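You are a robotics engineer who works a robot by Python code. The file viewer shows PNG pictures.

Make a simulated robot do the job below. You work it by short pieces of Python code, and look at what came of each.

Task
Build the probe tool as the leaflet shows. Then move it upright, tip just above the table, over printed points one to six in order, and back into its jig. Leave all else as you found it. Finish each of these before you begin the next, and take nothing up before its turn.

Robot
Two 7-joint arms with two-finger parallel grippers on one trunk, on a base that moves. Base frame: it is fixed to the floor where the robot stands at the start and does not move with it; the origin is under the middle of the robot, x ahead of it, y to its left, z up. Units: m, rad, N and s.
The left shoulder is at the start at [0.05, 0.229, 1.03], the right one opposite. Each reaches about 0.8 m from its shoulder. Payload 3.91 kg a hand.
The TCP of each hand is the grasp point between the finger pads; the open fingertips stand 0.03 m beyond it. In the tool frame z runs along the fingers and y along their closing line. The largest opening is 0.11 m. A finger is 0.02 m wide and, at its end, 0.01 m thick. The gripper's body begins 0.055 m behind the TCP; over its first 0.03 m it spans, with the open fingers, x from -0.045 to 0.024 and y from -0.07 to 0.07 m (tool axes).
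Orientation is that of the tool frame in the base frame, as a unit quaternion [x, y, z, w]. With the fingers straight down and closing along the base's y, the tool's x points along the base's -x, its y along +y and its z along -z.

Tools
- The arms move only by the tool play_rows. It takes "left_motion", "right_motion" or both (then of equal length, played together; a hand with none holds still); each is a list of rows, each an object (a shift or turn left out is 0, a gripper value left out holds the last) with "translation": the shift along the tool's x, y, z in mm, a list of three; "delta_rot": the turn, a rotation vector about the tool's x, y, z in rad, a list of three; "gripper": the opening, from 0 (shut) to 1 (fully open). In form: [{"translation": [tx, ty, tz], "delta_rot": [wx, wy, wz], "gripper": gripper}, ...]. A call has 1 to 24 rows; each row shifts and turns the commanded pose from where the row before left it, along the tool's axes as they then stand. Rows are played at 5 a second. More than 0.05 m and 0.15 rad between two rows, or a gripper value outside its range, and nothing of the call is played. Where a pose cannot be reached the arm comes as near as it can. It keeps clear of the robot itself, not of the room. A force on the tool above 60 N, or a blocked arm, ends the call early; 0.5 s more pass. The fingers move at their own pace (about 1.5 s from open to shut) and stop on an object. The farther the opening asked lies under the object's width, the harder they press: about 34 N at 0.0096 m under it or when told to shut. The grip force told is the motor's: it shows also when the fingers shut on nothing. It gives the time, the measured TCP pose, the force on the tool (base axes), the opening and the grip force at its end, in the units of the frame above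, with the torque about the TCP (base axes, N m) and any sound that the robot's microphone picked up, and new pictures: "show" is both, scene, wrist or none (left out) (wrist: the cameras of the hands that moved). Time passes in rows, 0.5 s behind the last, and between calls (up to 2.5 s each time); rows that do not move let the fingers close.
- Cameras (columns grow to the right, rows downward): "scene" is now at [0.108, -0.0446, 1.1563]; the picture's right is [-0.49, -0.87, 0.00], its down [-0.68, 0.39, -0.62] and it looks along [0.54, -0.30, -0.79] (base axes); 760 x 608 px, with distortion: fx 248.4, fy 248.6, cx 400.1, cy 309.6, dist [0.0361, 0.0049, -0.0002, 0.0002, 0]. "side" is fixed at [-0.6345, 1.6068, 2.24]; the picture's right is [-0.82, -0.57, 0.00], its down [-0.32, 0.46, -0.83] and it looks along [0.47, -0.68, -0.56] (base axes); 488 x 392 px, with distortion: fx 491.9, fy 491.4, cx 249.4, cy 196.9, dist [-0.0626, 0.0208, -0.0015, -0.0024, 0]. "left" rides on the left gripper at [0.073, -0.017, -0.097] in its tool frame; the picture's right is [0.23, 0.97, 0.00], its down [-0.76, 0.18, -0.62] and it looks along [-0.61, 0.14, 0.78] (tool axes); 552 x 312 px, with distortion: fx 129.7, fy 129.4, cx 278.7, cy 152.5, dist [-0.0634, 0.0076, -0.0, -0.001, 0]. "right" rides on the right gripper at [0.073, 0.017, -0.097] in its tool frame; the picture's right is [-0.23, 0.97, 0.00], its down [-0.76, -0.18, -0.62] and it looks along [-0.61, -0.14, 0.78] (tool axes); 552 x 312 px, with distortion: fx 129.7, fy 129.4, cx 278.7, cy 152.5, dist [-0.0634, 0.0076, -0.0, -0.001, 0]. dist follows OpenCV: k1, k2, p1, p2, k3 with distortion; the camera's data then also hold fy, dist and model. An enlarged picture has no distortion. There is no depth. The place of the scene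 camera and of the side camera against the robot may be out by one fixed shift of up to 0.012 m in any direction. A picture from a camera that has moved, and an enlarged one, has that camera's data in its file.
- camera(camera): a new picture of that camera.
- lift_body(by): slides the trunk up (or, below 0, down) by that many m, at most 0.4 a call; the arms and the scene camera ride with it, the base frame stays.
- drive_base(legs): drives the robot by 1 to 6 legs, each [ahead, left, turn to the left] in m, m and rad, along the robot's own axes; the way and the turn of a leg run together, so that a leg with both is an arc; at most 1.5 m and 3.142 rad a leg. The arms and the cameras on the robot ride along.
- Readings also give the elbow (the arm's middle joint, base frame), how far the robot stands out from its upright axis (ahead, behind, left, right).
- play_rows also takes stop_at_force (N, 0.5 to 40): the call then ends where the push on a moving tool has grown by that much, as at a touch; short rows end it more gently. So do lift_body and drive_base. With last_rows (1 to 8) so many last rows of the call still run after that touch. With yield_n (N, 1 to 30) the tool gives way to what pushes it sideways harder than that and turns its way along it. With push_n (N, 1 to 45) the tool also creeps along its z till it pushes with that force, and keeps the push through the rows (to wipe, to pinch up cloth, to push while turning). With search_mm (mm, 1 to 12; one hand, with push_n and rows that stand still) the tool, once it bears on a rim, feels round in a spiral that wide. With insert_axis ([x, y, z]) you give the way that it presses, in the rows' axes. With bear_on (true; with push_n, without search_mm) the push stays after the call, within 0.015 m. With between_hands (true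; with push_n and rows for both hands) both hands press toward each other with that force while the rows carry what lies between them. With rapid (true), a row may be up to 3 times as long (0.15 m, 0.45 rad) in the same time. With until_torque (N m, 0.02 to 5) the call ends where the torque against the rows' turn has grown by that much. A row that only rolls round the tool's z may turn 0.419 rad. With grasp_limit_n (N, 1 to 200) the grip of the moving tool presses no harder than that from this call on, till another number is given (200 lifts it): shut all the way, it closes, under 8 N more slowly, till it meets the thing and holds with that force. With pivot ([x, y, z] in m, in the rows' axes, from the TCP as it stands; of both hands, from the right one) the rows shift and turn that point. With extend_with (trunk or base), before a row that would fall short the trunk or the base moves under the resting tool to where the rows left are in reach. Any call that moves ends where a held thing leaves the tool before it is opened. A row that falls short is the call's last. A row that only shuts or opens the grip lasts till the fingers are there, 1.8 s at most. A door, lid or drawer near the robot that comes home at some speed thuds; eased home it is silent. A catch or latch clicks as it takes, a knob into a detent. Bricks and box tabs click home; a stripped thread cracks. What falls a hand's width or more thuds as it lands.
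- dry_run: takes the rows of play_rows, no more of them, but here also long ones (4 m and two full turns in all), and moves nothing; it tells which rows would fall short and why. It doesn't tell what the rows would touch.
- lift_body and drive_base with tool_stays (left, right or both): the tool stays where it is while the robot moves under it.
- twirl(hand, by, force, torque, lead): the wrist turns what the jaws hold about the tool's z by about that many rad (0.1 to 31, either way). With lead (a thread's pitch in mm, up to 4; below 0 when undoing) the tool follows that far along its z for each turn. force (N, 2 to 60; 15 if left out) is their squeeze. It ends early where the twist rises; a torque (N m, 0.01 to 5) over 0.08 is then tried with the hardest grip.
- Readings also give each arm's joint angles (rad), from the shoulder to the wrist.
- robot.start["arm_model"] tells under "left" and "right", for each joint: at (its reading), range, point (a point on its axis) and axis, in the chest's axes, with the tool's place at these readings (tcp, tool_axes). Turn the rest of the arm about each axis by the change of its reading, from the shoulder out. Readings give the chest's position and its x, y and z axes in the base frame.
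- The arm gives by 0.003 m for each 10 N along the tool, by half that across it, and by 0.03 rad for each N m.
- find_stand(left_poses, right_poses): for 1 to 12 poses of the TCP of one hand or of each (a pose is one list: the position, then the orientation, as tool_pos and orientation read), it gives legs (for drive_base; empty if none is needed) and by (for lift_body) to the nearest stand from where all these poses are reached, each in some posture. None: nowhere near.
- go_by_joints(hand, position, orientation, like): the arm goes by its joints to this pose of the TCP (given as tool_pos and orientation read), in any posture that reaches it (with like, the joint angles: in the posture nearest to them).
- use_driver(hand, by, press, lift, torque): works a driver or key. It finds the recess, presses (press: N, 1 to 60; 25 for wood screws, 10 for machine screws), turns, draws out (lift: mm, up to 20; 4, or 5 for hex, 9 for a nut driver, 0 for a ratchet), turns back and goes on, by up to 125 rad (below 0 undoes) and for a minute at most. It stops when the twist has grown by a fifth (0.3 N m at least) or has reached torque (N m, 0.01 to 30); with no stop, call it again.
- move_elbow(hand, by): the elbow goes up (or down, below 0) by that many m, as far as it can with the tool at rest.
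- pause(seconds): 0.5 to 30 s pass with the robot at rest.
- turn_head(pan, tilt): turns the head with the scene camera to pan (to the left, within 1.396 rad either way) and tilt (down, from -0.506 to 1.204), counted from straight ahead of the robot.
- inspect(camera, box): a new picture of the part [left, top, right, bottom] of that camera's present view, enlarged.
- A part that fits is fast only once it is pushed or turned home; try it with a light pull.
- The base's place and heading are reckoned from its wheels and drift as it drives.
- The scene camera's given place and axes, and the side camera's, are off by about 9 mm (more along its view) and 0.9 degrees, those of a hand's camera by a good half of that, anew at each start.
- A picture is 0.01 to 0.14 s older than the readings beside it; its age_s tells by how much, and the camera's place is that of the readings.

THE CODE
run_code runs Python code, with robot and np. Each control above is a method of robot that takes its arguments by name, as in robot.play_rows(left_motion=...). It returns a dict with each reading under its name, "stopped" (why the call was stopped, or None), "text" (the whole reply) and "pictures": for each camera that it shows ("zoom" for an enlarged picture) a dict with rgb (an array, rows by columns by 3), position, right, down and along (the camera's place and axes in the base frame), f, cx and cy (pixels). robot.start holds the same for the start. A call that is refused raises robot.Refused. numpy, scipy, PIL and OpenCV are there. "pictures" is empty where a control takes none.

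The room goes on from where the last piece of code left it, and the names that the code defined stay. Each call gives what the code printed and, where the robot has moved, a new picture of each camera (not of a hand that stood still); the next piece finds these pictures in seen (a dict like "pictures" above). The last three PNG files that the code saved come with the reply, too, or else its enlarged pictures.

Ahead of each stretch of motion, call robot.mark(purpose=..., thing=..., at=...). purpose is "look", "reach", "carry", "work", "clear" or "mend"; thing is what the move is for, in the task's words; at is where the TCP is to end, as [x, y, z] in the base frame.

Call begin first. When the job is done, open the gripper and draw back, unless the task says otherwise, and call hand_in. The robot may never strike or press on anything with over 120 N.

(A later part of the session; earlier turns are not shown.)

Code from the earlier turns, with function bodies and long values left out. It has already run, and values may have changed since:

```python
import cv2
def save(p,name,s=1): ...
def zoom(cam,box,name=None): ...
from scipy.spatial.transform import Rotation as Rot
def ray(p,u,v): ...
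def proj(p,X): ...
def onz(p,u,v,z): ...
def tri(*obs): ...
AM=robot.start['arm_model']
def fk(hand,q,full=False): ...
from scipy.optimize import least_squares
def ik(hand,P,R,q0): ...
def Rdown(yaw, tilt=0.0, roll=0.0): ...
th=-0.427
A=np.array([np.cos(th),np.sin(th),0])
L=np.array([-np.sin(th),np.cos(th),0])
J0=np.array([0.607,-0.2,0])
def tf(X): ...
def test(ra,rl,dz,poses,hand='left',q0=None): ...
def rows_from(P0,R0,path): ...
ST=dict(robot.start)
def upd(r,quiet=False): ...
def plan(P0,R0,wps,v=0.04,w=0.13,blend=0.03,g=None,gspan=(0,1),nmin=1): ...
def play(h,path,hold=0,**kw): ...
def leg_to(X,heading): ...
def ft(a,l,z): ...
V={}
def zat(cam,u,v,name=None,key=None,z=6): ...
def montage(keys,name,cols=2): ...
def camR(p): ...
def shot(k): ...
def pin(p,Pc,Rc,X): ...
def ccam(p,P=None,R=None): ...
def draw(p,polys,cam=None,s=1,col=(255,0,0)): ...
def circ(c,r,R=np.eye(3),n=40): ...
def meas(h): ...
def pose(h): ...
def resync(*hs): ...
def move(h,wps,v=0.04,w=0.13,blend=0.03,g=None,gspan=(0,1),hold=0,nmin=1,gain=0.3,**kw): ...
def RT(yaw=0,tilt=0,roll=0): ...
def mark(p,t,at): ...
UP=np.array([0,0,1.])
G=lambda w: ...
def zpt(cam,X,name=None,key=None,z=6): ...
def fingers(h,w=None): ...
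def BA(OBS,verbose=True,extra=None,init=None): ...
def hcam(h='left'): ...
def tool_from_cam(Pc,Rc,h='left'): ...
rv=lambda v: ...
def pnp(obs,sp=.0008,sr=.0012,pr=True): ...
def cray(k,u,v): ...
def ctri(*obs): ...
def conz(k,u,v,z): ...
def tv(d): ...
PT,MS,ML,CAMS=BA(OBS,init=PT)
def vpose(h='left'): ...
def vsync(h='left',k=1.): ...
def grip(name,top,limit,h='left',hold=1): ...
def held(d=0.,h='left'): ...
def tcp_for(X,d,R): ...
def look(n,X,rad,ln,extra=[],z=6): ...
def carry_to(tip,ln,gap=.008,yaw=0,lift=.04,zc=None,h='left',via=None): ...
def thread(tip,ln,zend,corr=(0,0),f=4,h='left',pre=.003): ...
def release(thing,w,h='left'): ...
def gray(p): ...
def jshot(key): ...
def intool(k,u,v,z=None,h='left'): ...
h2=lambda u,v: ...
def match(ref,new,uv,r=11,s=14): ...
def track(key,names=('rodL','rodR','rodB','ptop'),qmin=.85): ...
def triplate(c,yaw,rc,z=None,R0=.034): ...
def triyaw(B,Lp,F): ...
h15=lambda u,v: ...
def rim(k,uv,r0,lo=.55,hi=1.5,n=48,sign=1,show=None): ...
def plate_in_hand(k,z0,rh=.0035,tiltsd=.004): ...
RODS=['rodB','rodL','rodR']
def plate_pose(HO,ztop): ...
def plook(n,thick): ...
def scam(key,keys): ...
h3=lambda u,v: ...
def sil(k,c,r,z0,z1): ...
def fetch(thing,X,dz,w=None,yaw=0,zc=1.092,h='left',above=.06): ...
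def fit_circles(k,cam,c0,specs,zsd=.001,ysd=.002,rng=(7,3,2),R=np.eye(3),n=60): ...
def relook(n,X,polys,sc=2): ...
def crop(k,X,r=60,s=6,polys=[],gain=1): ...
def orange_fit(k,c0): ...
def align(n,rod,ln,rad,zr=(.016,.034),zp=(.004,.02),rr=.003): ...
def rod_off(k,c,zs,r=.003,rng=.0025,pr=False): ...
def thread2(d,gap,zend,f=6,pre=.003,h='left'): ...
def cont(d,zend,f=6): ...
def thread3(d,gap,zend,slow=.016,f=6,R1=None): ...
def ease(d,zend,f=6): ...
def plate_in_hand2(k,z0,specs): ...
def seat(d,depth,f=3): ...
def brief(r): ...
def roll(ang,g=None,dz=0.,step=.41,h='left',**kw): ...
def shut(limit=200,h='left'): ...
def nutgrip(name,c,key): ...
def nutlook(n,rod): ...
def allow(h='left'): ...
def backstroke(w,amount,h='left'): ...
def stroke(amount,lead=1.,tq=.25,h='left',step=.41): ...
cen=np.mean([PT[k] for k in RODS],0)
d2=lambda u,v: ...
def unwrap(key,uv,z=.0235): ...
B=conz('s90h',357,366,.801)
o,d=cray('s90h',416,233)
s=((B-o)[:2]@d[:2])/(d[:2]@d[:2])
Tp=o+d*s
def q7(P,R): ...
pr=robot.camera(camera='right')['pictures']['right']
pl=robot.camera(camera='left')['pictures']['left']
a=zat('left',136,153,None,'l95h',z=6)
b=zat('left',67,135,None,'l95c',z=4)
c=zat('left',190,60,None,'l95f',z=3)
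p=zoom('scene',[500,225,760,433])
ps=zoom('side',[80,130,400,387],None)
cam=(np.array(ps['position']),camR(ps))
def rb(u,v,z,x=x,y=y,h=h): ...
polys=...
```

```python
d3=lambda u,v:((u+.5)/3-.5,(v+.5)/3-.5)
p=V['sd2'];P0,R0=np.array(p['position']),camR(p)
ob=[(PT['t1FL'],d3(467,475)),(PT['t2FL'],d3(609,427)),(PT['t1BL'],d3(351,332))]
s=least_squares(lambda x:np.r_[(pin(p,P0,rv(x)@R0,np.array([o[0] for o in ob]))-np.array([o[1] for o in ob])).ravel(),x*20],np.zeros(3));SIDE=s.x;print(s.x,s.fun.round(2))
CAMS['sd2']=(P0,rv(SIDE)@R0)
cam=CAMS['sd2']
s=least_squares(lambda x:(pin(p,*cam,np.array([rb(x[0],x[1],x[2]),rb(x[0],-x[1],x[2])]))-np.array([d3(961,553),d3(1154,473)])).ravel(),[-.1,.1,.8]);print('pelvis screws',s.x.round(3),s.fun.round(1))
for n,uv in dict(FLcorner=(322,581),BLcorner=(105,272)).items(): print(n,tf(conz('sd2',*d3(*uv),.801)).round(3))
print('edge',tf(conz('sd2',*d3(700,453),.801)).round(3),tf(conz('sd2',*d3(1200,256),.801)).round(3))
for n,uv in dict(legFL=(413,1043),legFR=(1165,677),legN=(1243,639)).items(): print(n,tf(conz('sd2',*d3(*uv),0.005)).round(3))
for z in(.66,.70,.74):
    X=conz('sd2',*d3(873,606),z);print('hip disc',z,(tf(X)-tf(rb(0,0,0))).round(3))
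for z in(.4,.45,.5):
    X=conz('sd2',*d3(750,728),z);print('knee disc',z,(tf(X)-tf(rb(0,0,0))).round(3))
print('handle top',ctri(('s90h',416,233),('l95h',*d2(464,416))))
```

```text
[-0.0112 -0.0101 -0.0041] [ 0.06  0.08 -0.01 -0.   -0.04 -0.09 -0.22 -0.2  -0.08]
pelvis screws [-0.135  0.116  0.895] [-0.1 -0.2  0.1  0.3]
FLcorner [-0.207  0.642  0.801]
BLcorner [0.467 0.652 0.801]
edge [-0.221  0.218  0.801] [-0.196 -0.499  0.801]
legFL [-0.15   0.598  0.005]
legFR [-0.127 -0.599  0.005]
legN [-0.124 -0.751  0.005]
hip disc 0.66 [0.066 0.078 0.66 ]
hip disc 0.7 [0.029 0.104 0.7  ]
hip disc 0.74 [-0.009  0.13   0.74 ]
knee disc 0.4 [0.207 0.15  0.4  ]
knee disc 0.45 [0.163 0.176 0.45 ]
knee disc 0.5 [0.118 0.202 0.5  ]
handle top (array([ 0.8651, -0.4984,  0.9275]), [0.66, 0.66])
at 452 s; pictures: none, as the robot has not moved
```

```python
print('left bottom',tf(conz('l95h',*d2(717,228),.801)), 'scene',tf(conz('s90h',357,366,.801)))
print(tf(ccam(V['l95h'])[0]),tf(CAMS['s90h'][0]))
B=conz('s90h',357,366,.801)
def hpolys(B,H,r=.014,r2=.0125): return [circ(B,r2),circ(B+UP*.02,r),circ(B+UP*(H-.003),r),circ(B+UP*H,r-.003)]
im1=draw(V['s90h'],hpolys(B,.086),cam=CAMS['s90h'],s=3)[560:1250,900:1450]
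im2=draw(V['l95h'],hpolys(B,.086),s=3)[150:840,500:1300]
save(np.hstack([im1,im2]),'a.png')
X=ctri(('s95l',*d2(384,130)),('l95c',*d2(478,967-630)));print('leaflet TL',tf(X[0]),X[1])
X=ctri(('s95l',*d2(121,951)),('l95f',*d2(818,1341-1260)));print('leaflet BL',tf(X[0]),X[1])
X=ctri(('s95l',*d2(97,567)),('l95f',*d2(629,1775-1260)));print('foot back',tf(X[0]),X[1])
print('foot back on z',tf(conz('s95l',*d2(97,567),.804)),tf(conz('l95f',*d2(629,515),.804)))
print('BL on z',tf(conz('s95l',*d2(121,951),.804)),tf(conz('l95f',*d2(818,81),.804)))
print('p1',tf(conz('s95l',*d2(268,1120),.801)))
```

```text
left bottom [ 0.4314 -0.1894  0.801 ] scene [ 0.4296 -0.1896  0.801 ]
[-0.067  -0.0239  1.1488] [-0.3393  0.0595  1.3197]
leaflet TL [ 0.098  -0.1234  1.0636] [0.34, 0.34]
leaflet BL [-0.0513 -0.1244  0.8022] [0.8, 0.8]
foot back [ 0.1399 -0.123   0.7999] [0.11, 0.11]
foot back on z [ 0.1361 -0.1216  0.804 ] [ 0.1375 -0.1217  0.804 ]
BL on z [-0.0523 -0.123   0.804 ] [-0.0515 -0.1247  0.804 ]
p1 [-0.1025 -0.1707  0.801 ]
at 452 s; pictures: a.png
```

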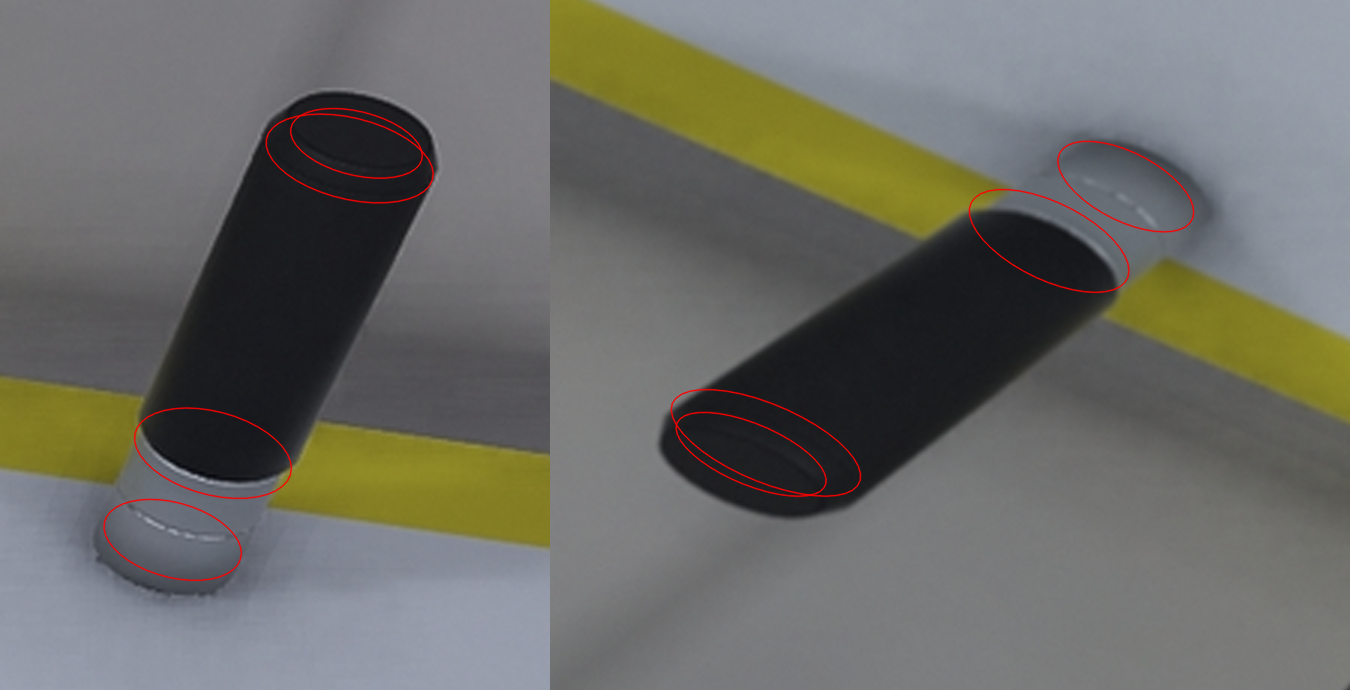

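```python
PT['handle']=ft(.4292,-.1897,.891)
p=zoom('scene',[290,350,490,470]);p['cam']='scene';V['s96']=p
save(draw(p,[[ft(a,l,.801) for l in np.linspace(-.2,.5,8)] for a in(-.20,-.21,-.22)],s=2),'a.png')
def seg_d(p0,p1,q0,q1):
    s=np.linspace(0,1,25)[:,None];a=p0+s*(p1-p0);b=q0+np.linspace(0,1,40)[:,None]*(q1-q0)
    return np.linalg.norm(a[:,None]-b[None],axis=2).min()
def chestT(ab,lb,psi,cz):
    return np.array([ab+.002,lb+.004,cz]),Rot.from_euler('z',np.radians(psi)).as_matrix()
def armtest(h,st,poses,q0,pr=True):
    C,Rc=chestT(*st);rg=np.array(AM[h]['range']);q=np.array(q0,float);out=[]
    for n,(P,yaw,tilt) in poses.items():
        R=Rdown(np.radians(yaw),np.radians(tilt))
        q,ep,er=ik(h,Rc.T@(np.array(P)-C),Rc.T@R,q);p,r,pts,_=fk(h,q,True);W=pts@Rc.T+C
        sh,el,wr=W[1],W[3],W[5]
        top=(np.array([.098,-.123,1.064]),np.array([.098,-.543,1.064]));side=(top[0],np.array([-.052,-.123,.8]));jig=(np.array([0,0,.8]),np.array([0,0,1.0]))
        cl=[min(seg_d(sh,el,*o),seg_d(el,wr,*o))-.06 for o in(top,side)]+[min(seg_d(sh,el,*jig),seg_d(el,wr,*jig))-.06-.055]
        if pr: print(f'  {n:7s} ep {ep:.4f} d {np.linalg.norm(wr-sh):.3f} margin {np.min(np.minimum(q-rg[:,0],rg[:,1]-q)):.2f}',q.round(2),'elb',el.round(2),'clear',np.round(cl,3))
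        out.append(q.copy())
    return out
q0=ST['left_joint angles']
for st in[(-.405,.03,-80,1.177),(-.41,.0,-65,1.177),(-.405,.06,-80,1.177)]:
    print(st)
    armtest('left',st,{'start':((.1,0,1.13),60,0),'mid':((.2,-.08,1.08),10,15),'pre':((.385,-.173,.95),-21,30),'grasp':((.429,-.19,.872),-21,30),'lift':((.41,-.18,.95),-21,30),'back':((.25,-.05,1.15),-21,30)},q0)
```

```text
(-0.405, 0.03, -80, 1.177)
  start   ep 0.0000 d 0.305 margin 0.01 [ 1.56  2.32 -1.01  2.23 -1.2   2.   -0.71] elb [0.03 0.26 1.19] clear [0.224 0.224 0.116]
  mid     ep 0.0000 d 0.351 margin 0.27 [ 1.38  2.07 -1.17  2.05 -1.64  1.74 -1.6 ] elb [0.09 0.2  1.21] clear [0.149 0.149 0.107]
  pre     ep 0.0000 d 0.497 margin 0.71 [ 1.19  1.72 -1.47  1.37 -1.86  0.93 -2.29] elb [0.13 0.1  1.19] clear [0.114 0.114 0.079]
  grasp   ep 0.0000 d 0.558 margin 0.55 [ 1.06  1.48 -1.54  0.97 -1.68  0.71 -2.45] elb [0.14 0.04 1.15] clear [0.093 0.093 0.052]
  lift    ep 0.0000 d 0.523 margin 0.61 [ 1.15  1.65 -1.41  1.22 -1.8   0.92 -2.39] elb [0.14 0.08 1.18] clear [0.12  0.12  0.073]
  back    ep 0.0000 d 0.360 margin 0.24 [ 1.23  2.33 -1.    2.01 -1.6   1.39 -2.33] elb [0.03 0.25 1.25] clear [0.22  0.22  0.126]
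(-0.41, 0.0, -65, 1.177)
  start   ep 0.0000 d 0.319 margin 0.01 [ 1.55  1.94 -1.01  2.18 -1.24  2.   -0.64] elb [0.05 0.27 1.19] clear [0.224 0.224 0.128]
  mid     ep 0.0000 d 0.371 margin 0.18 [ 1.4   1.67 -1.12  1.97 -1.72  1.82 -1.58] elb [0.1  0.2  1.19] clear [0.148 0.148 0.109]
  pre     ep 0.0000 d 0.518 margin 0.64 [ 1.19  1.35 -1.29  1.25 -1.98  1.06 -2.36] elb [0.13 0.11 1.15] clear [0.107 0.107 0.067]
  grasp   ep 0.0000 d 0.578 margin 0.43 [ 1.1   1.1  -1.29  0.79 -1.9   0.86 -2.57] elb [0.12 0.04 1.11] clear [0.08  0.08  0.027]
  lift    ep 0.0000 d 0.543 margin 0.53 [ 1.2   1.27 -1.26  1.08 -1.96  1.05 -2.47] elb [0.13 0.08 1.14] clear [0.109 0.109 0.057]
  back    ep 0.0000 d 0.374 margin 0.40 [ 1.39  1.86 -0.97  1.95 -1.76  1.6  -2.3 ] elb [0.07 0.25 1.2 ] clear [0.219 0.219 0.126]
(-0.405, 0.06, -80, 1.177)
  start   ep 0.0000 d 0.309 margin 0.01 [ 1.56  2.21 -1.01  2.21 -1.21  2.   -0.61] elb [0.06 0.27 1.19] clear [0.224 0.224 0.123]
  mid     ep 0.0000 d 0.361 margin 0.24 [ 1.37  1.96 -1.14  2.01 -1.66  1.77 -1.55] elb [0.1  0.2  1.21] clear [0.149 0.149 0.112]
  pre     ep 0.0000 d 0.508 margin 0.73 [ 1.15  1.64 -1.4   1.31 -1.88  0.97 -2.28] elb [0.14 0.11 1.18] clear [0.115 0.115 0.082]
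  grasp   ep 0.0000 d 0.569 margin 0.54 [ 1.03  1.39 -1.43  0.88 -1.73  0.76 -2.46] elb [0.14 0.04 1.14] clear [0.093 0.093 0.048]
  lift    ep 0.0000 d 0.533 margin 0.62 [ 1.12  1.56 -1.34  1.15 -1.84  0.96 -2.39] elb [0.14 0.09 1.17] clear [0.121 0.121 0.074]
  back    ep 0.0000 d 0.365 margin 0.35 [ 1.24  2.22 -0.97  2.   -1.65  1.45 -2.26] elb [0.06 0.26 1.25] clear [0.22  0.22  0.131]
at 452 s; pictures: a.png
```

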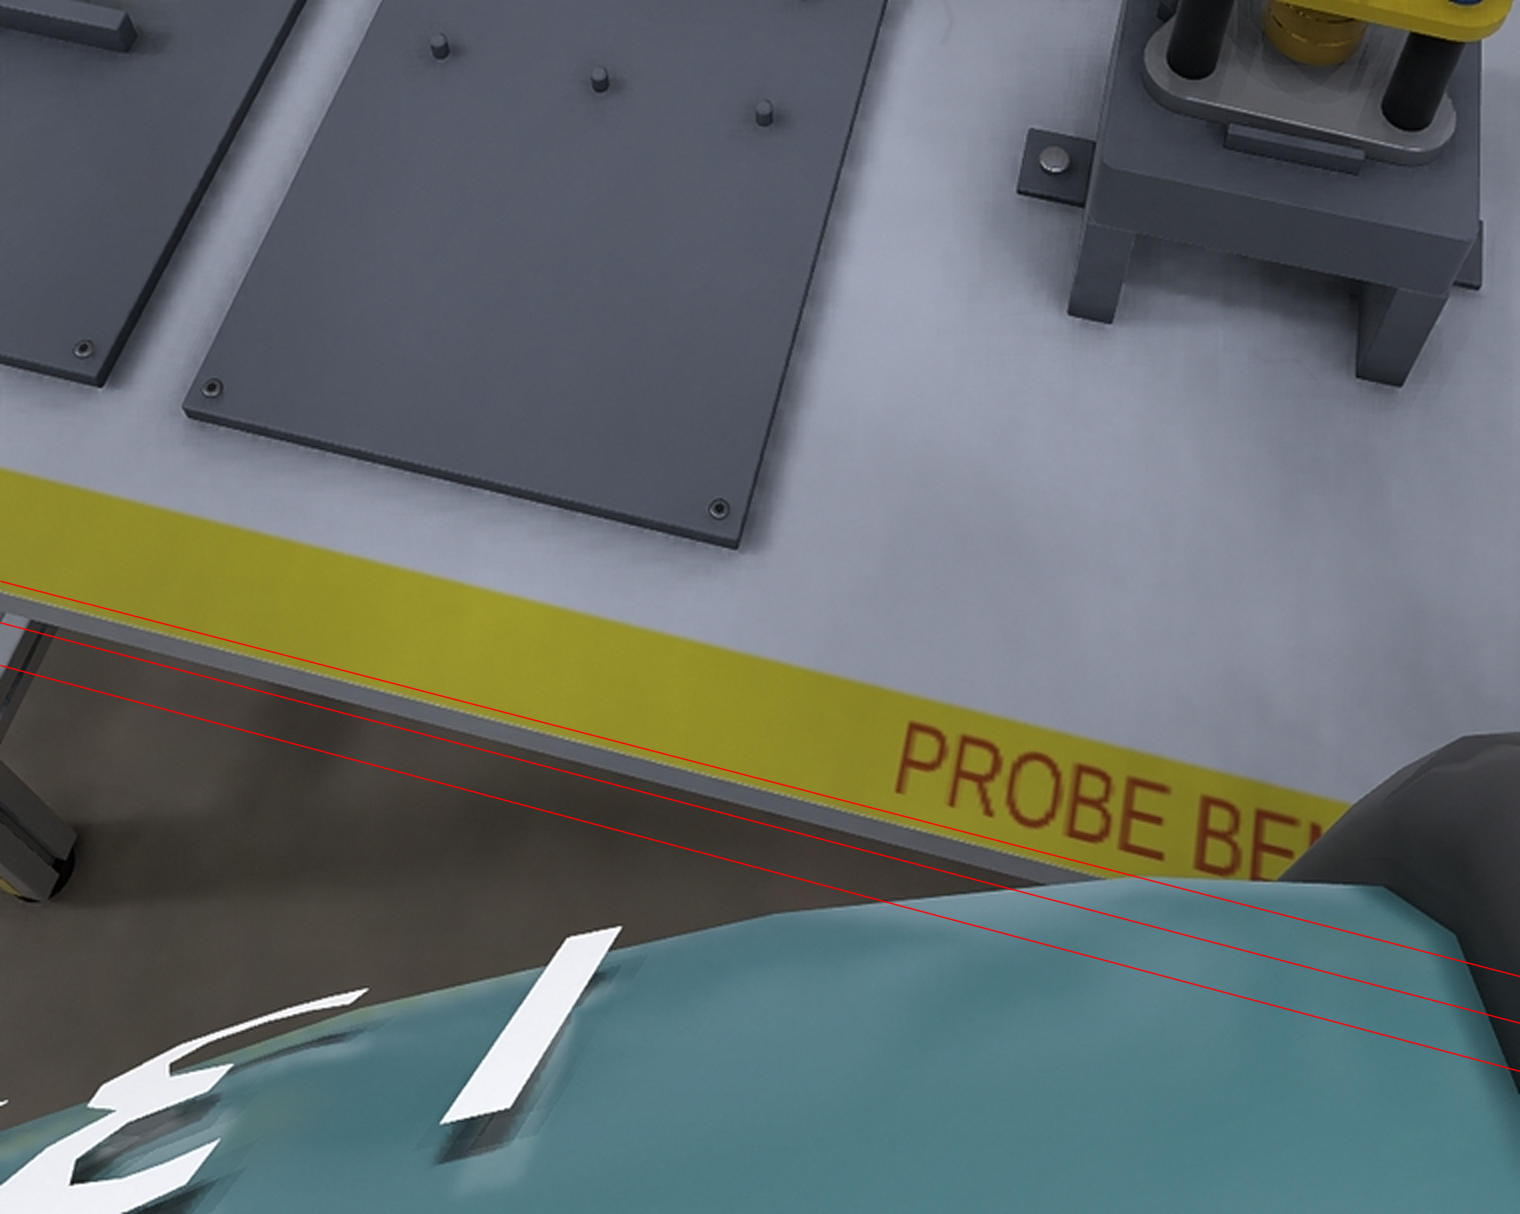

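```python
S1=(-.413,.03,-80,1.177)
H0=(.17,-.035,1.13)
q=q0
for f in np.linspace(0,1,5):
    st=(-.455+f*(S1[0]+.455),.03,-80*f,1.177);print(np.round(st,3))
    q=armtest('left',st,{'stay':(H0,-5,28)},q)[0]
armtest('left',S1,{'pre':((.385,-.173,.95),-19,30),'grasp':((.429,-.19,.872),-19,30)},q)
print(tf(rb(0,0,0)))
P,R=pose('left');T=ft(*H0)
path=plan(P,R,[(np.r_[P[:2],1.10],None),(T,RT(-5,28))],blend=.03)
print(robot.dry_run(left_motion=rows_from(P,R,path))['text'])
```

```text
[-0.455  0.03  -0.     1.177]
  stay    ep 0.0000 d 0.577 margin 0.27 [ 1.81 -0.13 -1.55  0.8  -1.76  1.4  -2.28] elb [-0.11  0.2   1.25] clear [0.193 0.193 0.171]
[ -0.444   0.03  -20.      1.177]
  stay    ep 0.0000 d 0.490 margin 0.48 [ 1.84  0.47 -1.59  1.41 -1.8   1.53 -1.95] elb [-0.02  0.25  1.25] clear [0.193 0.193 0.179]
[ -0.434   0.03  -40.      1.177]
  stay    ep 0.0000 d 0.405 margin 0.33 [ 1.9   1.03 -1.6   1.83 -1.83  1.68 -1.79] elb [0.05 0.26 1.23] clear [0.193 0.193 0.179]
[ -0.424   0.03  -60.      1.177]
  stay    ep 0.0000 d 0.332 margin 0.12 [ 1.97  1.59 -1.53  2.12 -1.85  1.89 -1.78] elb [0.08 0.25 1.18] clear [0.193 0.193 0.143]
[ -0.413   0.03  -80.      1.177]
  stay    ep 0.0000 d 0.289 margin 0.01 [ 1.86  2.18 -1.22  2.29 -1.83  2.   -1.94] elb [0.06 0.23 1.14] clear [0.19  0.19  0.094]
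  pre     ep 0.0000 d 0.504 margin 0.71 [ 1.53  1.7  -1.75  1.33 -1.91  0.98 -2.3 ] elb [0.12 0.1  1.17] clear [0.108 0.108 0.073]
  grasp   ep 0.0000 d 0.565 margin 0.55 [ 1.3   1.45 -1.83  0.91 -1.61  0.69 -2.45] elb [0.13 0.02 1.16] clear [0.085 0.085 0.052]
[-0.4571  0.0266  0.    ]
every row is in reach
at 452 s; pictures: scene, side
```

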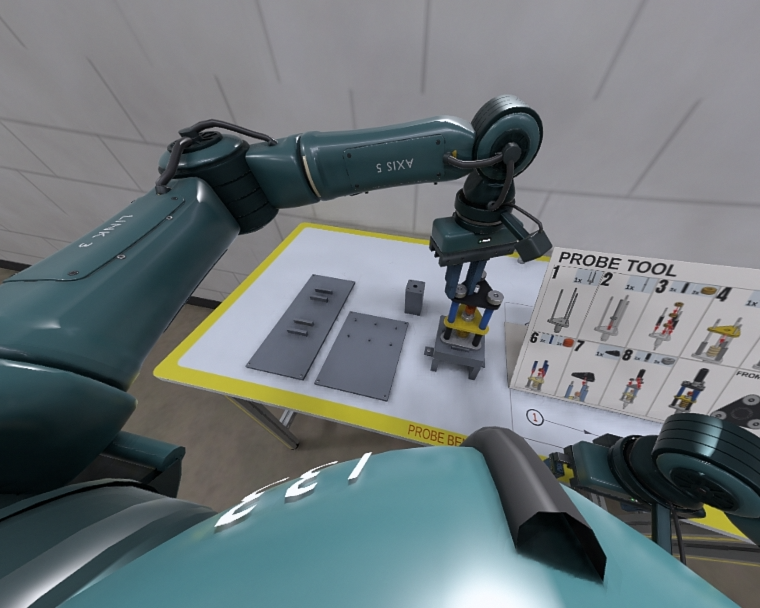

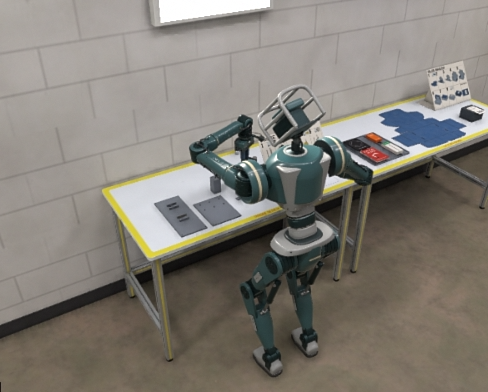

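```python
PT0={k:v.copy() for k,v in PT.items()}
release('thumb nut 3',.036)
mark('reach','handle',ft(.429,-.19,.872))
P,R=pose('left');T=ft(.185,-.025,1.095)
r=move('left',[(np.r_[P[:2],1.105],None),(T,RT(-5,30))],blend=.03,g=G(.06),gspan=(.3,1),gain=0);assert not r['stopped']
ps=zpt('scene',cen,'a.png','s97a');scam('s97j',['s97a'])
leg=leg_to(ft(-.411,.025,0),th+np.radians(-76));print(leg)
r=upd(robot.drive_base(legs=[leg],tool_stays='left'));resync();print(r['text'])
print('hand',tf(pose('left')[0]),'elbow',tf(ST['left_elbow']),'base',tf(np.r_[ST['robot x, y, heading'][:2],0]))
```

```text
left at [-0.0171  0.0289  1.0539] err mm [-0.3 -0.1  0. ] rot [-0.     0.002 -0.01 ] F [-0.3, 0.0, -0.9] w 0.0356 gf 0.1 t 452.5 left_mean force: [0.5, -0.23, 0.01] right_mean force: [-0.05, 0.15, 0.34]
left at [ 0.1836 -0.026   1.0954] err mm [-1.4 -1.   0.4] rot [ 0.     0.002 -0.016] F [0.0, -0.5, 0.5] w 0.0599 gf 0.1 t 455.0
track ['hBL', 'hBR', 'hFL', 'hFR', 'bolt'] {}
[0.04009329775555871, 0.029380407438960247, -1.3204502315156905]
time: 466.1
left_tool_pos: [0.7484, -0.3221, 1.0955]
left_orientation: [0.273, 0.926, -0.075, 0.249]
left_force: [0.1, -0.3, 0.1]
left_wrist_torque: [0.0, 0.0, -0.03]
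left_grip_width: 0.0599
left_gripper_force: 0.0
left_joint angles: [1.986, 2.192, -1.449, 2.325, -1.974, 1.908, -1.984]
left_elbow: [0.7466, -0.0195, 1.1152]
right_tool_pos: [-0.0405, -0.1881, 0.8595]
right_orientation: [0.784, 0.621, 0.0, -0.001]
right_force: [0.3, -0.7, -0.5]
right_wrist_torque: [-0.03, -0.03, -0.02]
right_grip_width: 0.1099
right_gripper_force: 0.0
right_joint angles: [0.007, 0.918, -0.466, 2.492, 0.833, -1.847, 0.976]
right_elbow: [-0.2266, 0.0366, 0.9822]
trunk travel left (down, up): [-0.397, 0.106]
robot x, y, heading: [0.2467, -0.0059, -1.807]
stands out: [0.295, 0.295, 0.596, 0.539]
chest position: [0.2462, -0.0042, 1.177]
chest axes: [[-0.2313, -0.9729, 0.0], [0.9729, -0.2313, 0.0002], [-0.0002, 0.0, 1.0]]
head pan, tilt: [0.25, 0.848]
hand [ 0.1793 -0.0526  1.0955] elbow [0.0523 0.2221 1.1152] base [-0.4083  0.0275  0.    ]
at 466 s; pictures: scene, right, left, side, a.png
```

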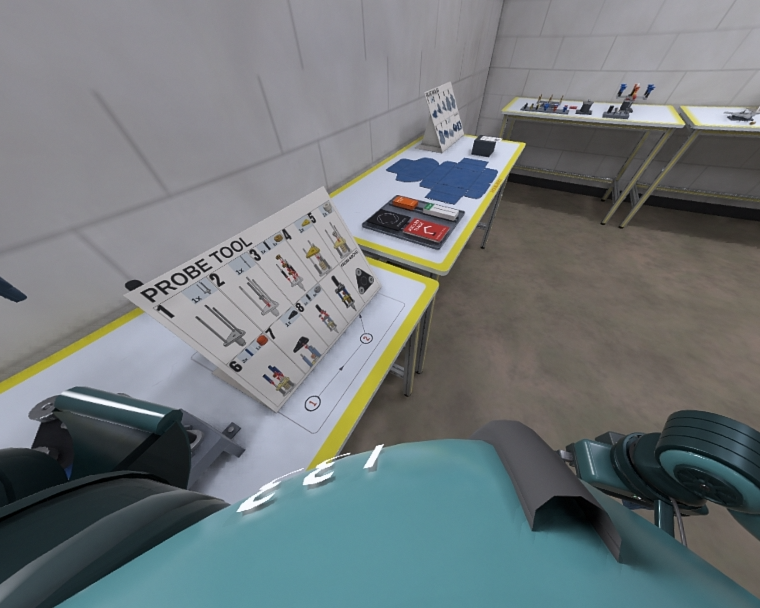

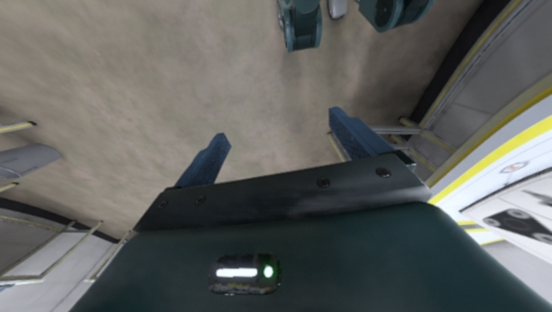

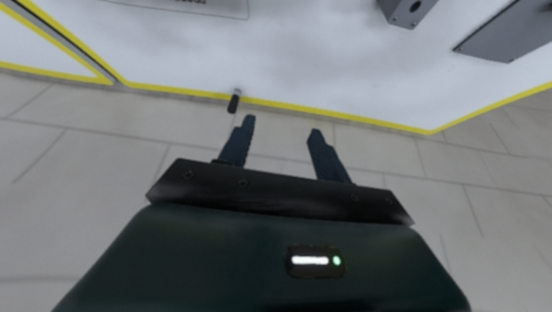

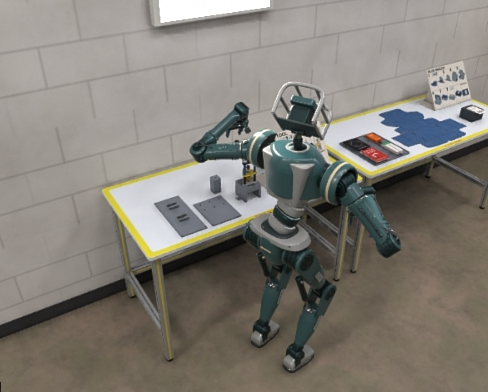

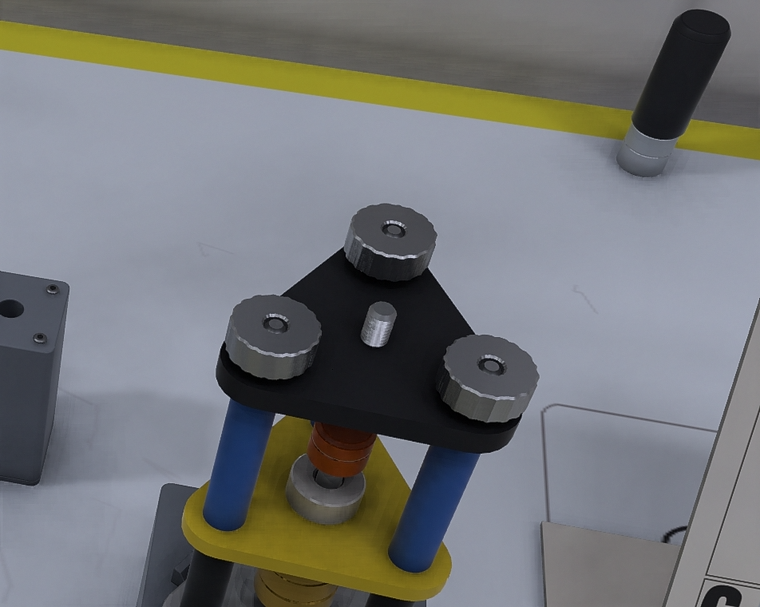

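```python
for k,uv in dict(rodB=(394,229.5),rodL=(275.5,324),rodR=(492,365)).items():
    X=conz('s97a',*uv,1.0327);print(k,tv(X-PT[k]));PT[k]=X
PT['stud']=conz('s97a',382.5,309,1.0317);print('stud',tf(PT['stud']),tf(np.mean([PT[k] for k in RODS],0)))
PT['sheetBL']=conz('s97a',543,404,.801);PT['footBL']=ft(.139,-.1225,.802);PT['leafTL']=ft(.098,-.1234,1.0636);PT['leafBL']=ft(-.052,-.124,.8025)
PT['p1']=ft(-.1025,-.1707,.801);PT['hfoot']=ft(.4292,-.1897,.801)
TT={k:tf(v) for k,v in PT.items()};print(TT['sheetBL'])
a=zat('left',410,20,None,'l98a',z=5);b=zat('left',235,98,None,'l98h',z=6);c=zat('left',235,20,None,'l98c',z=4)
save(np.vstack([cv2.resize(x['rgb'],None,fx=2,fy=2) for x in(a,b,c)]),'a.png')
p=zoom('scene',[190,290,420,474]);p['cam']='scene';V['s98']=p;save(cv2.resize(p['rgb'],None,fx=2,fy=2),'b.png')
p=zoom('scene',[270,170,450,314]);p['cam']='scene';V['s98b']=p;save(cv2.resize(p['rgb'],None,fx=2,fy=2),'c.png')
```

```text
rodB [ 0.2 -2.   0. ]
rodL [1.5 0.1 0. ]
rodR [-1.   0.1  0. ]
stud [-0.0032 -0.0009  1.0317] [-0.002  -0.0018  1.0327]
[ 0.2151 -0.1265  0.801 ]
at 466 s; pictures: a.png, b.png, c.png
```

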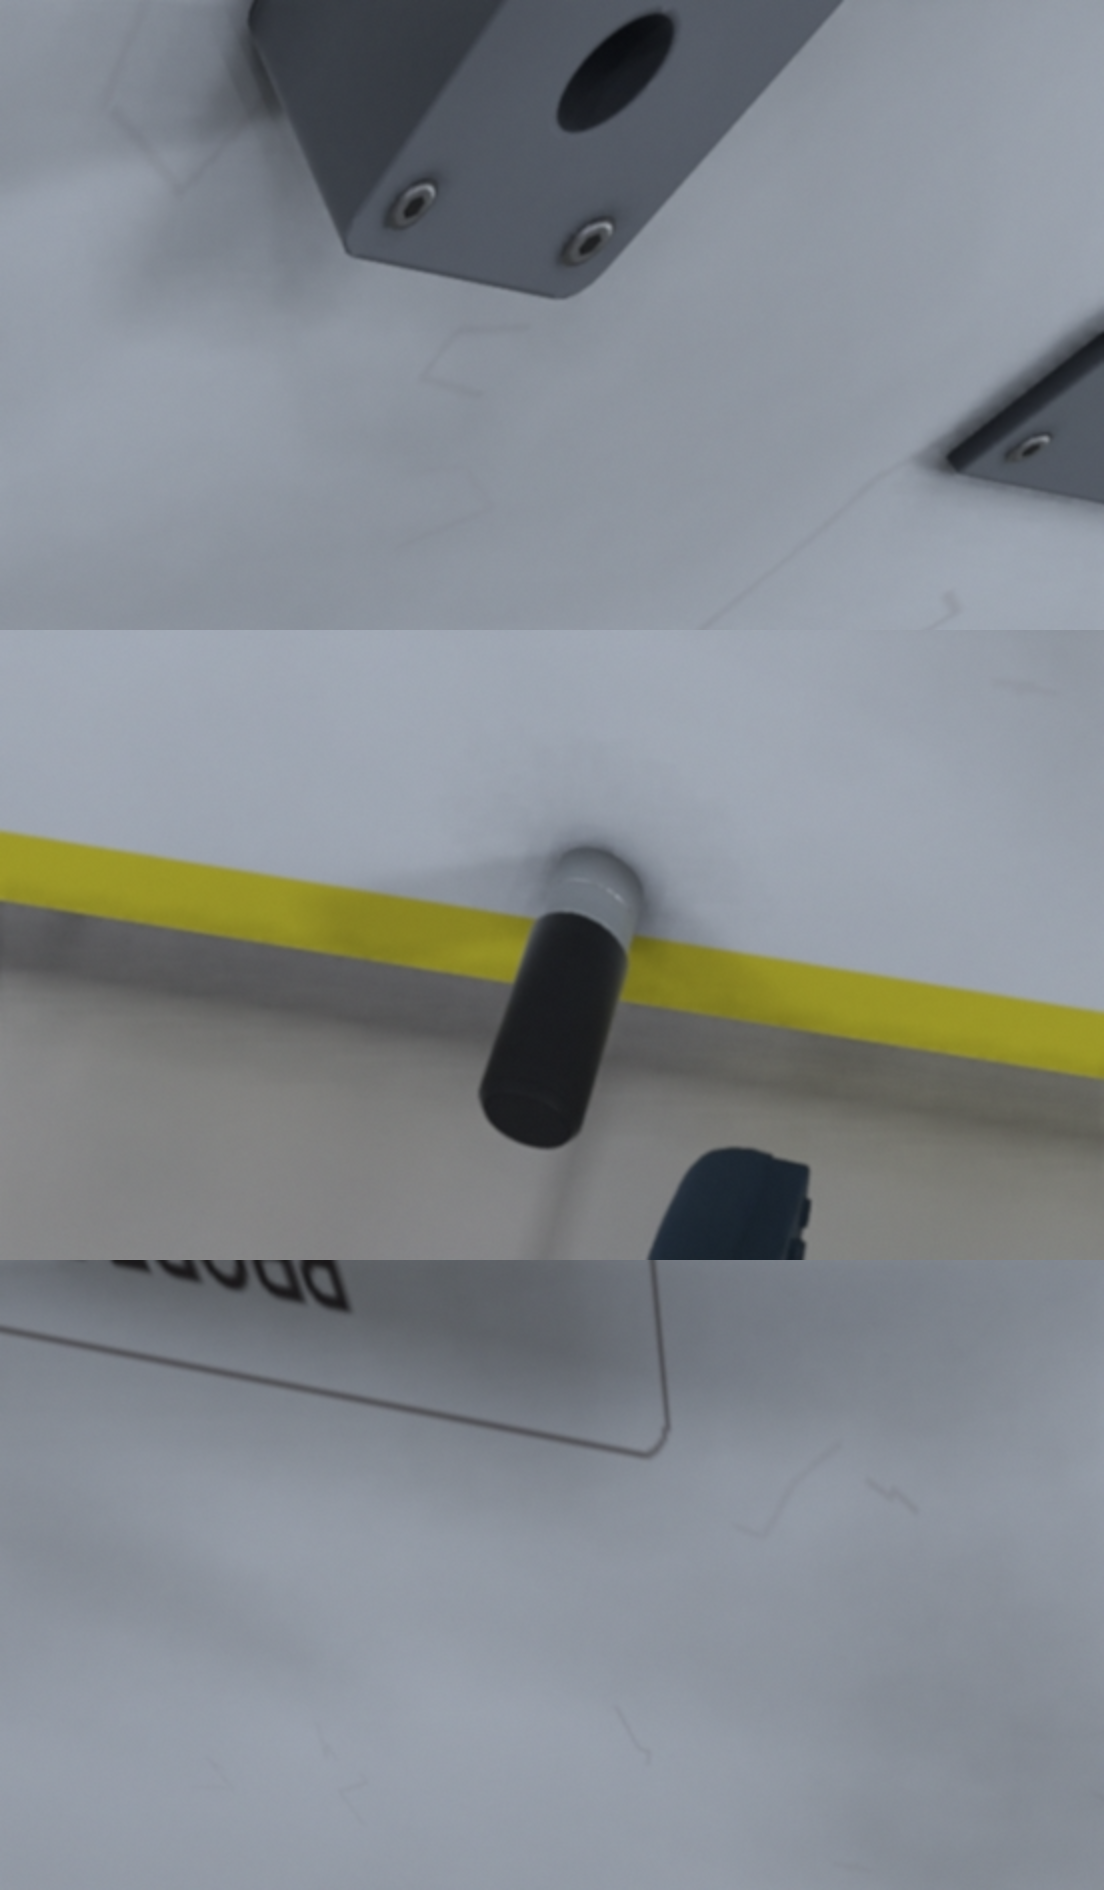

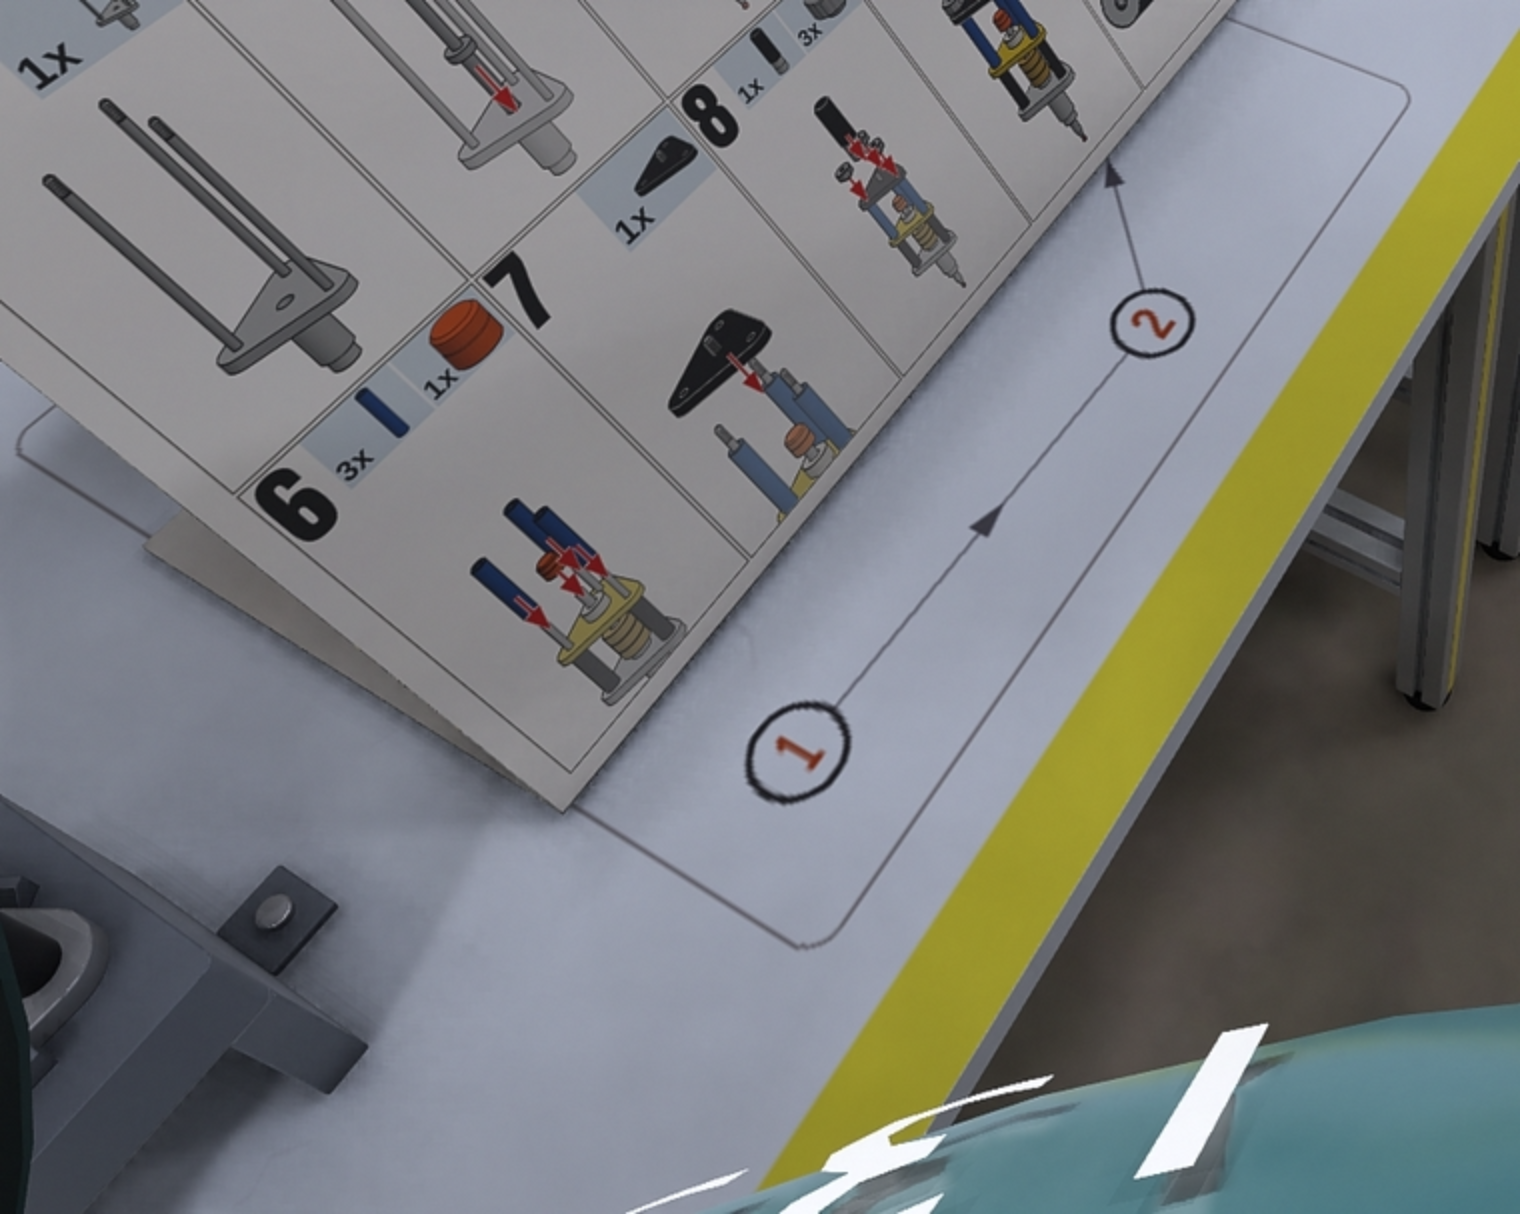

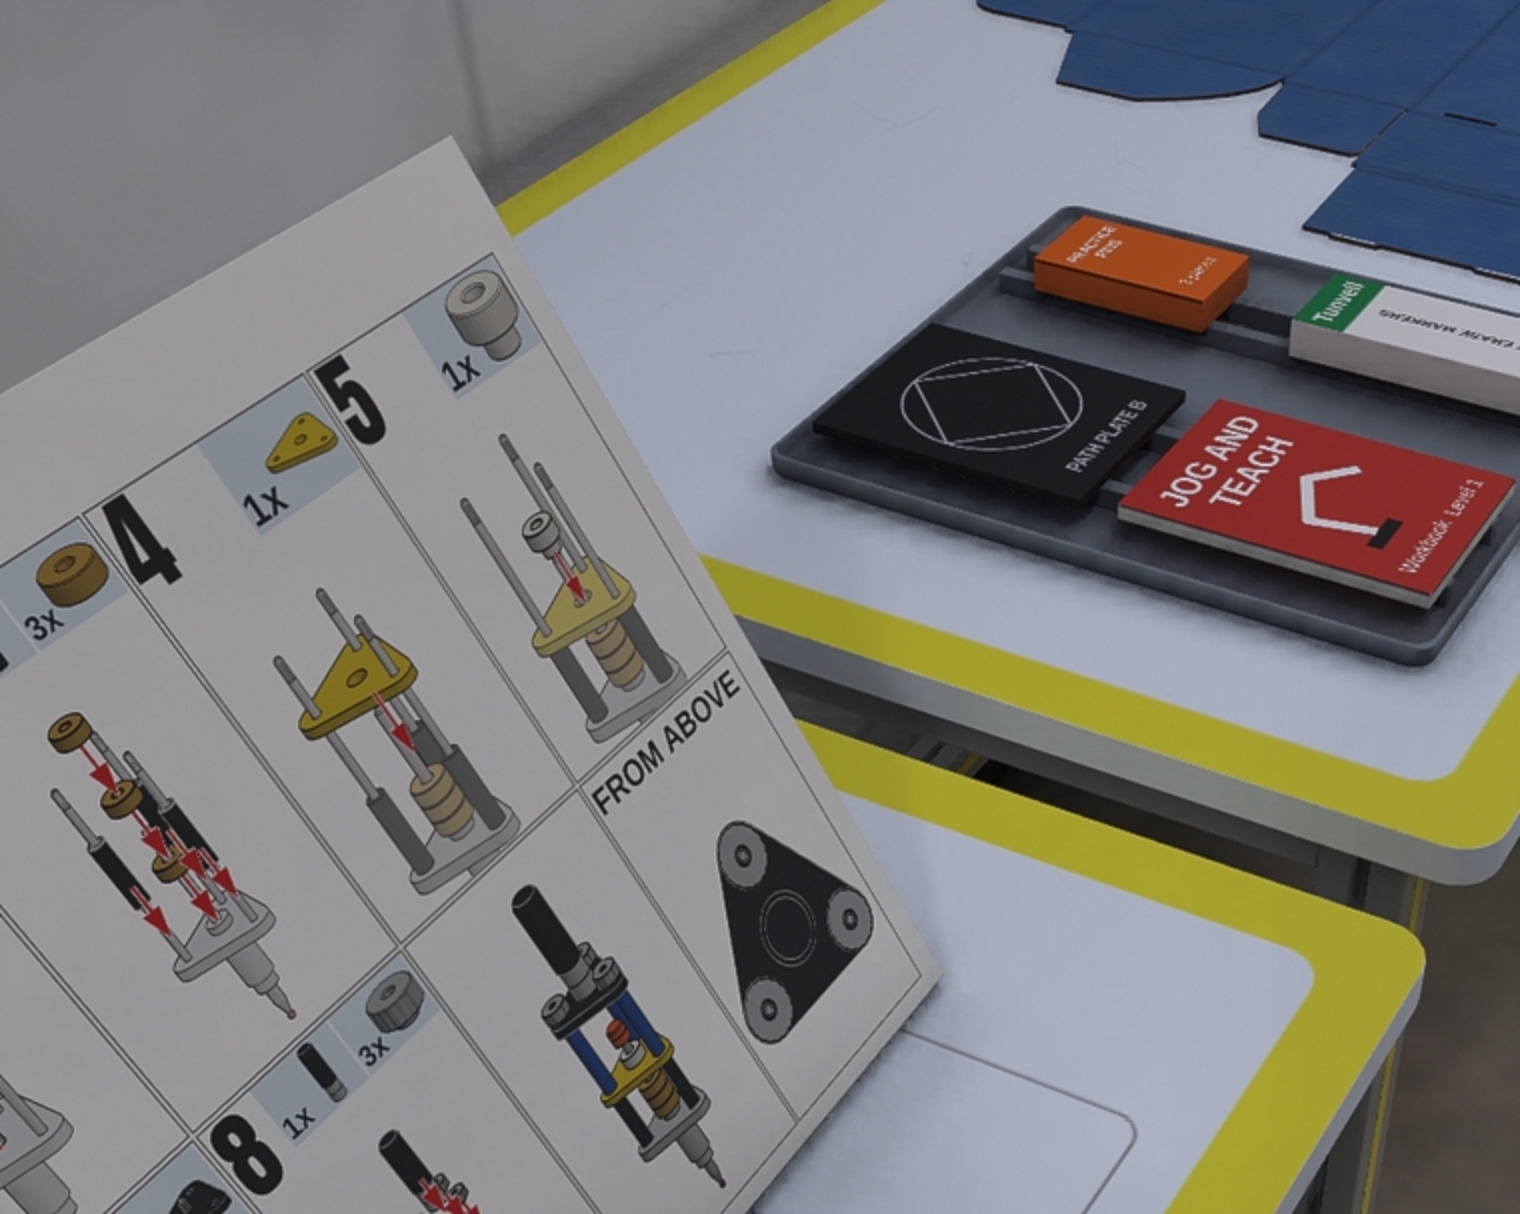

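```python
def setframe(j,t):
    global J0,th,A,L
    J0=np.array([j[0],j[1],0.]);th=float(t);A=np.array([np.cos(t),np.sin(t),0]);L=np.array([-np.sin(t),np.cos(t),0])
    for k,v in TT.items(): PT[k]=ft(*v)
def reg(shots,apply=True,sp=.0008,sr=.002,px=1.):
    """shots: list of {key:{name:(u,v)}}, one dict per camera; fits table frame + small per-camera errors"""
    base=[{k:ccam(V[k]) for k in s} for s in shots]
    def cams(x,i): y=x[3+6*i:9+6*i];return {k:(b[0]+y[:3],rv(y[3:])@b[1]) for k,b in base[i].items()}
    def f(x):
        t=th+x[2];M=np.array([[np.cos(t),-np.sin(t),0],[np.sin(t),np.cos(t),0],[0,0,1]]);j=J0+[x[0],x[1],0];o=[]
        for i,s in enumerate(shots):
            C=cams(x,i)
            for k,ob in s.items():
                if ob: o.append(((pin(V[k],*C[k],np.array([j+M@TT[n] for n in ob]))-np.array(list(ob.values())))/px).ravel())
        return np.concatenate(o+[x[3:]/np.tile([sp]*3+[sr]*3,len(shots))])
    s=least_squares(f,np.zeros(3+6*len(shots)),x_scale=.001,loss='soft_l1',f_scale=2);x=s.x
    print('frame shift mm/mrad',(x[:3]*1000).round(1),'cams',(x[3:]*1000).round(1),'res',(s.fun[:-6*len(shots)]*px).round(1))
    if apply:
        for i in range(len(shots)): CAMS.update(cams(x,i))
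        setframe(J0[:2]+x[:2],th+x[2])
    return x
print(J0)
reg([{'l98a':{'hBR':d2(414,204),'hBL':d2(590,242),'t1BR':d2(1031,447)},'l98h':{'hfoot':d2(597,887-630)},'l98c':{'sheetBL':d2(671,1459-1260)}},
     {'s98':{'p1':d2(798,752),'leafBL':d2(565,810),'footBL':d2(146,547),'sheetBL':d2(6,450)}}])
print('hand',tf(pose('left')[0]),'elbow',tf(ST['left_elbow']),'base',tf(np.r_[ST['robot x, y, heading'][:2],0]),np.degrees(ST['robot x, y, heading'][2]-th))
for n,k,uv,z in[('p1','s98',(798,752),.801),('p2','s98',(1153,323),.801),('boltR','s98',(273,909),.806),('sheetFL','s98',(812,952),.801),('sheetFR','s98',(1417,92),.801),('leafBR','s98b',(941,981),.8025)]:
    X=conz(k,*d2(*uv),z);print(n,tf(X));TT[n]=tf(X)
o,d=cray('s98b',*d2(450,136));X=o+d*(1.0636-o[2])/d[2];print('leafTR',tf(X));TT['leafTR']=tf(X)
print('hfoot',tf(conz('l98h',*d2(597,257),.801)))
print('table corner',tf(conz('s98b',*d2(1440,935),.801)),'next table',tf(conz('s98b',*d2(1490,860),.801)), 'tray corner',tf(conz('s98b',*d2(1430,660),.801)),tf(conz('s98b',*d2(772,470),.801)))
setframe(J0,th)
```

```text
[ 0.607 -0.2    0.   ]
frame shift mm/mrad [-10.5 -16.2 -40.3] cams [-0.8 -0.2 -0.   0.6  0.2  0.9  0.8  0.2  0.2  0.5 -3.   0.2] res [-0.5 -0.1 -0.3 -0.2  0.4  0.7  1.7  2.  -0.9 -5.8 -0.1  0.2 -0.5 -0.3 -2.1  0.5  2.1 -0.5]
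hand [ 0.1833 -0.0261  1.0955] elbow [0.0454 0.2433 1.1152] base [-0.407   0.0302  0.    ] -76.75631163553669
p1 [-0.1025 -0.1709  0.801 ]
p2 [-0.1126 -0.3604  0.801 ]
boltR [-0.0007 -0.0638  0.806 ]
sheetFL [-0.1447 -0.1273  0.801 ]
sheetFR [-0.1476 -0.5145  0.801 ]
leafBR [-0.0548 -0.543   0.8025]
leafTR [ 0.0967 -0.5454  1.0636]
hfoot [ 0.4278 -0.1905  0.801 ]
table corner [-0.2029 -0.6523  0.801 ] next table [-0.2043 -0.7014  0.801 ] tray corner [-0.1363 -0.8129  0.801 ] [ 0.1901 -0.8082  0.801 ]
at 466 s; pictures: none, as the robot has not moved
```

```python
Hg=ft(.4285,-.190,.872);Rg=RT(-19,30)
mark('reach','handle',Hg)
r=upd(robot.move_elbow(hand='left',by=.09));resync('left');print('elbow',tf(ST['left_elbow']),ST['left_joint angles'])
P,R=pose('left');pre=Hg-Rg[:,2]*.075
path=plan(P,R,[(ft(.29,-.11,1.04),RT(-14,30)),(pre,Rg),(Hg,None)],blend=.04)
print(robot.dry_run(left_motion=rows_from(P,R,path))['text'])
r=move('left',[(ft(.29,-.11,1.04),RT(-14,30)),(pre,Rg)],blend=.04,gain=0);vsync(k=.8)
print('elbow',tf(ST['left_elbow']),ST['left_joint angles'])
p=zpt('left',PT['handle']-UP*.04,None,'l99',z=4)
save(draw(p,hpolys(PT['hfoot'],.09,.0145,.014),s=2),'a.png')
```

```text
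elbow [0.0259 0.2741 1.2059] [1.461, 2.278, -1.196, 2.327, -1.822, 1.578, -1.871]
every row is in reach
left at [ 0.3919 -0.1764  0.9364] err mm [-1.1  1.4 -0.6] rot [-0.002 -0.     0.003] F [0.0, -0.1, 0.0] w 0.0599 gf 0.2 t 469.9
elbow [0.1346 0.0901 1.1727] [1.251, 1.578, -1.515, 1.267, -1.89, 0.939, -2.276]
at 470 s; pictures: scene, left, side, a.png
```

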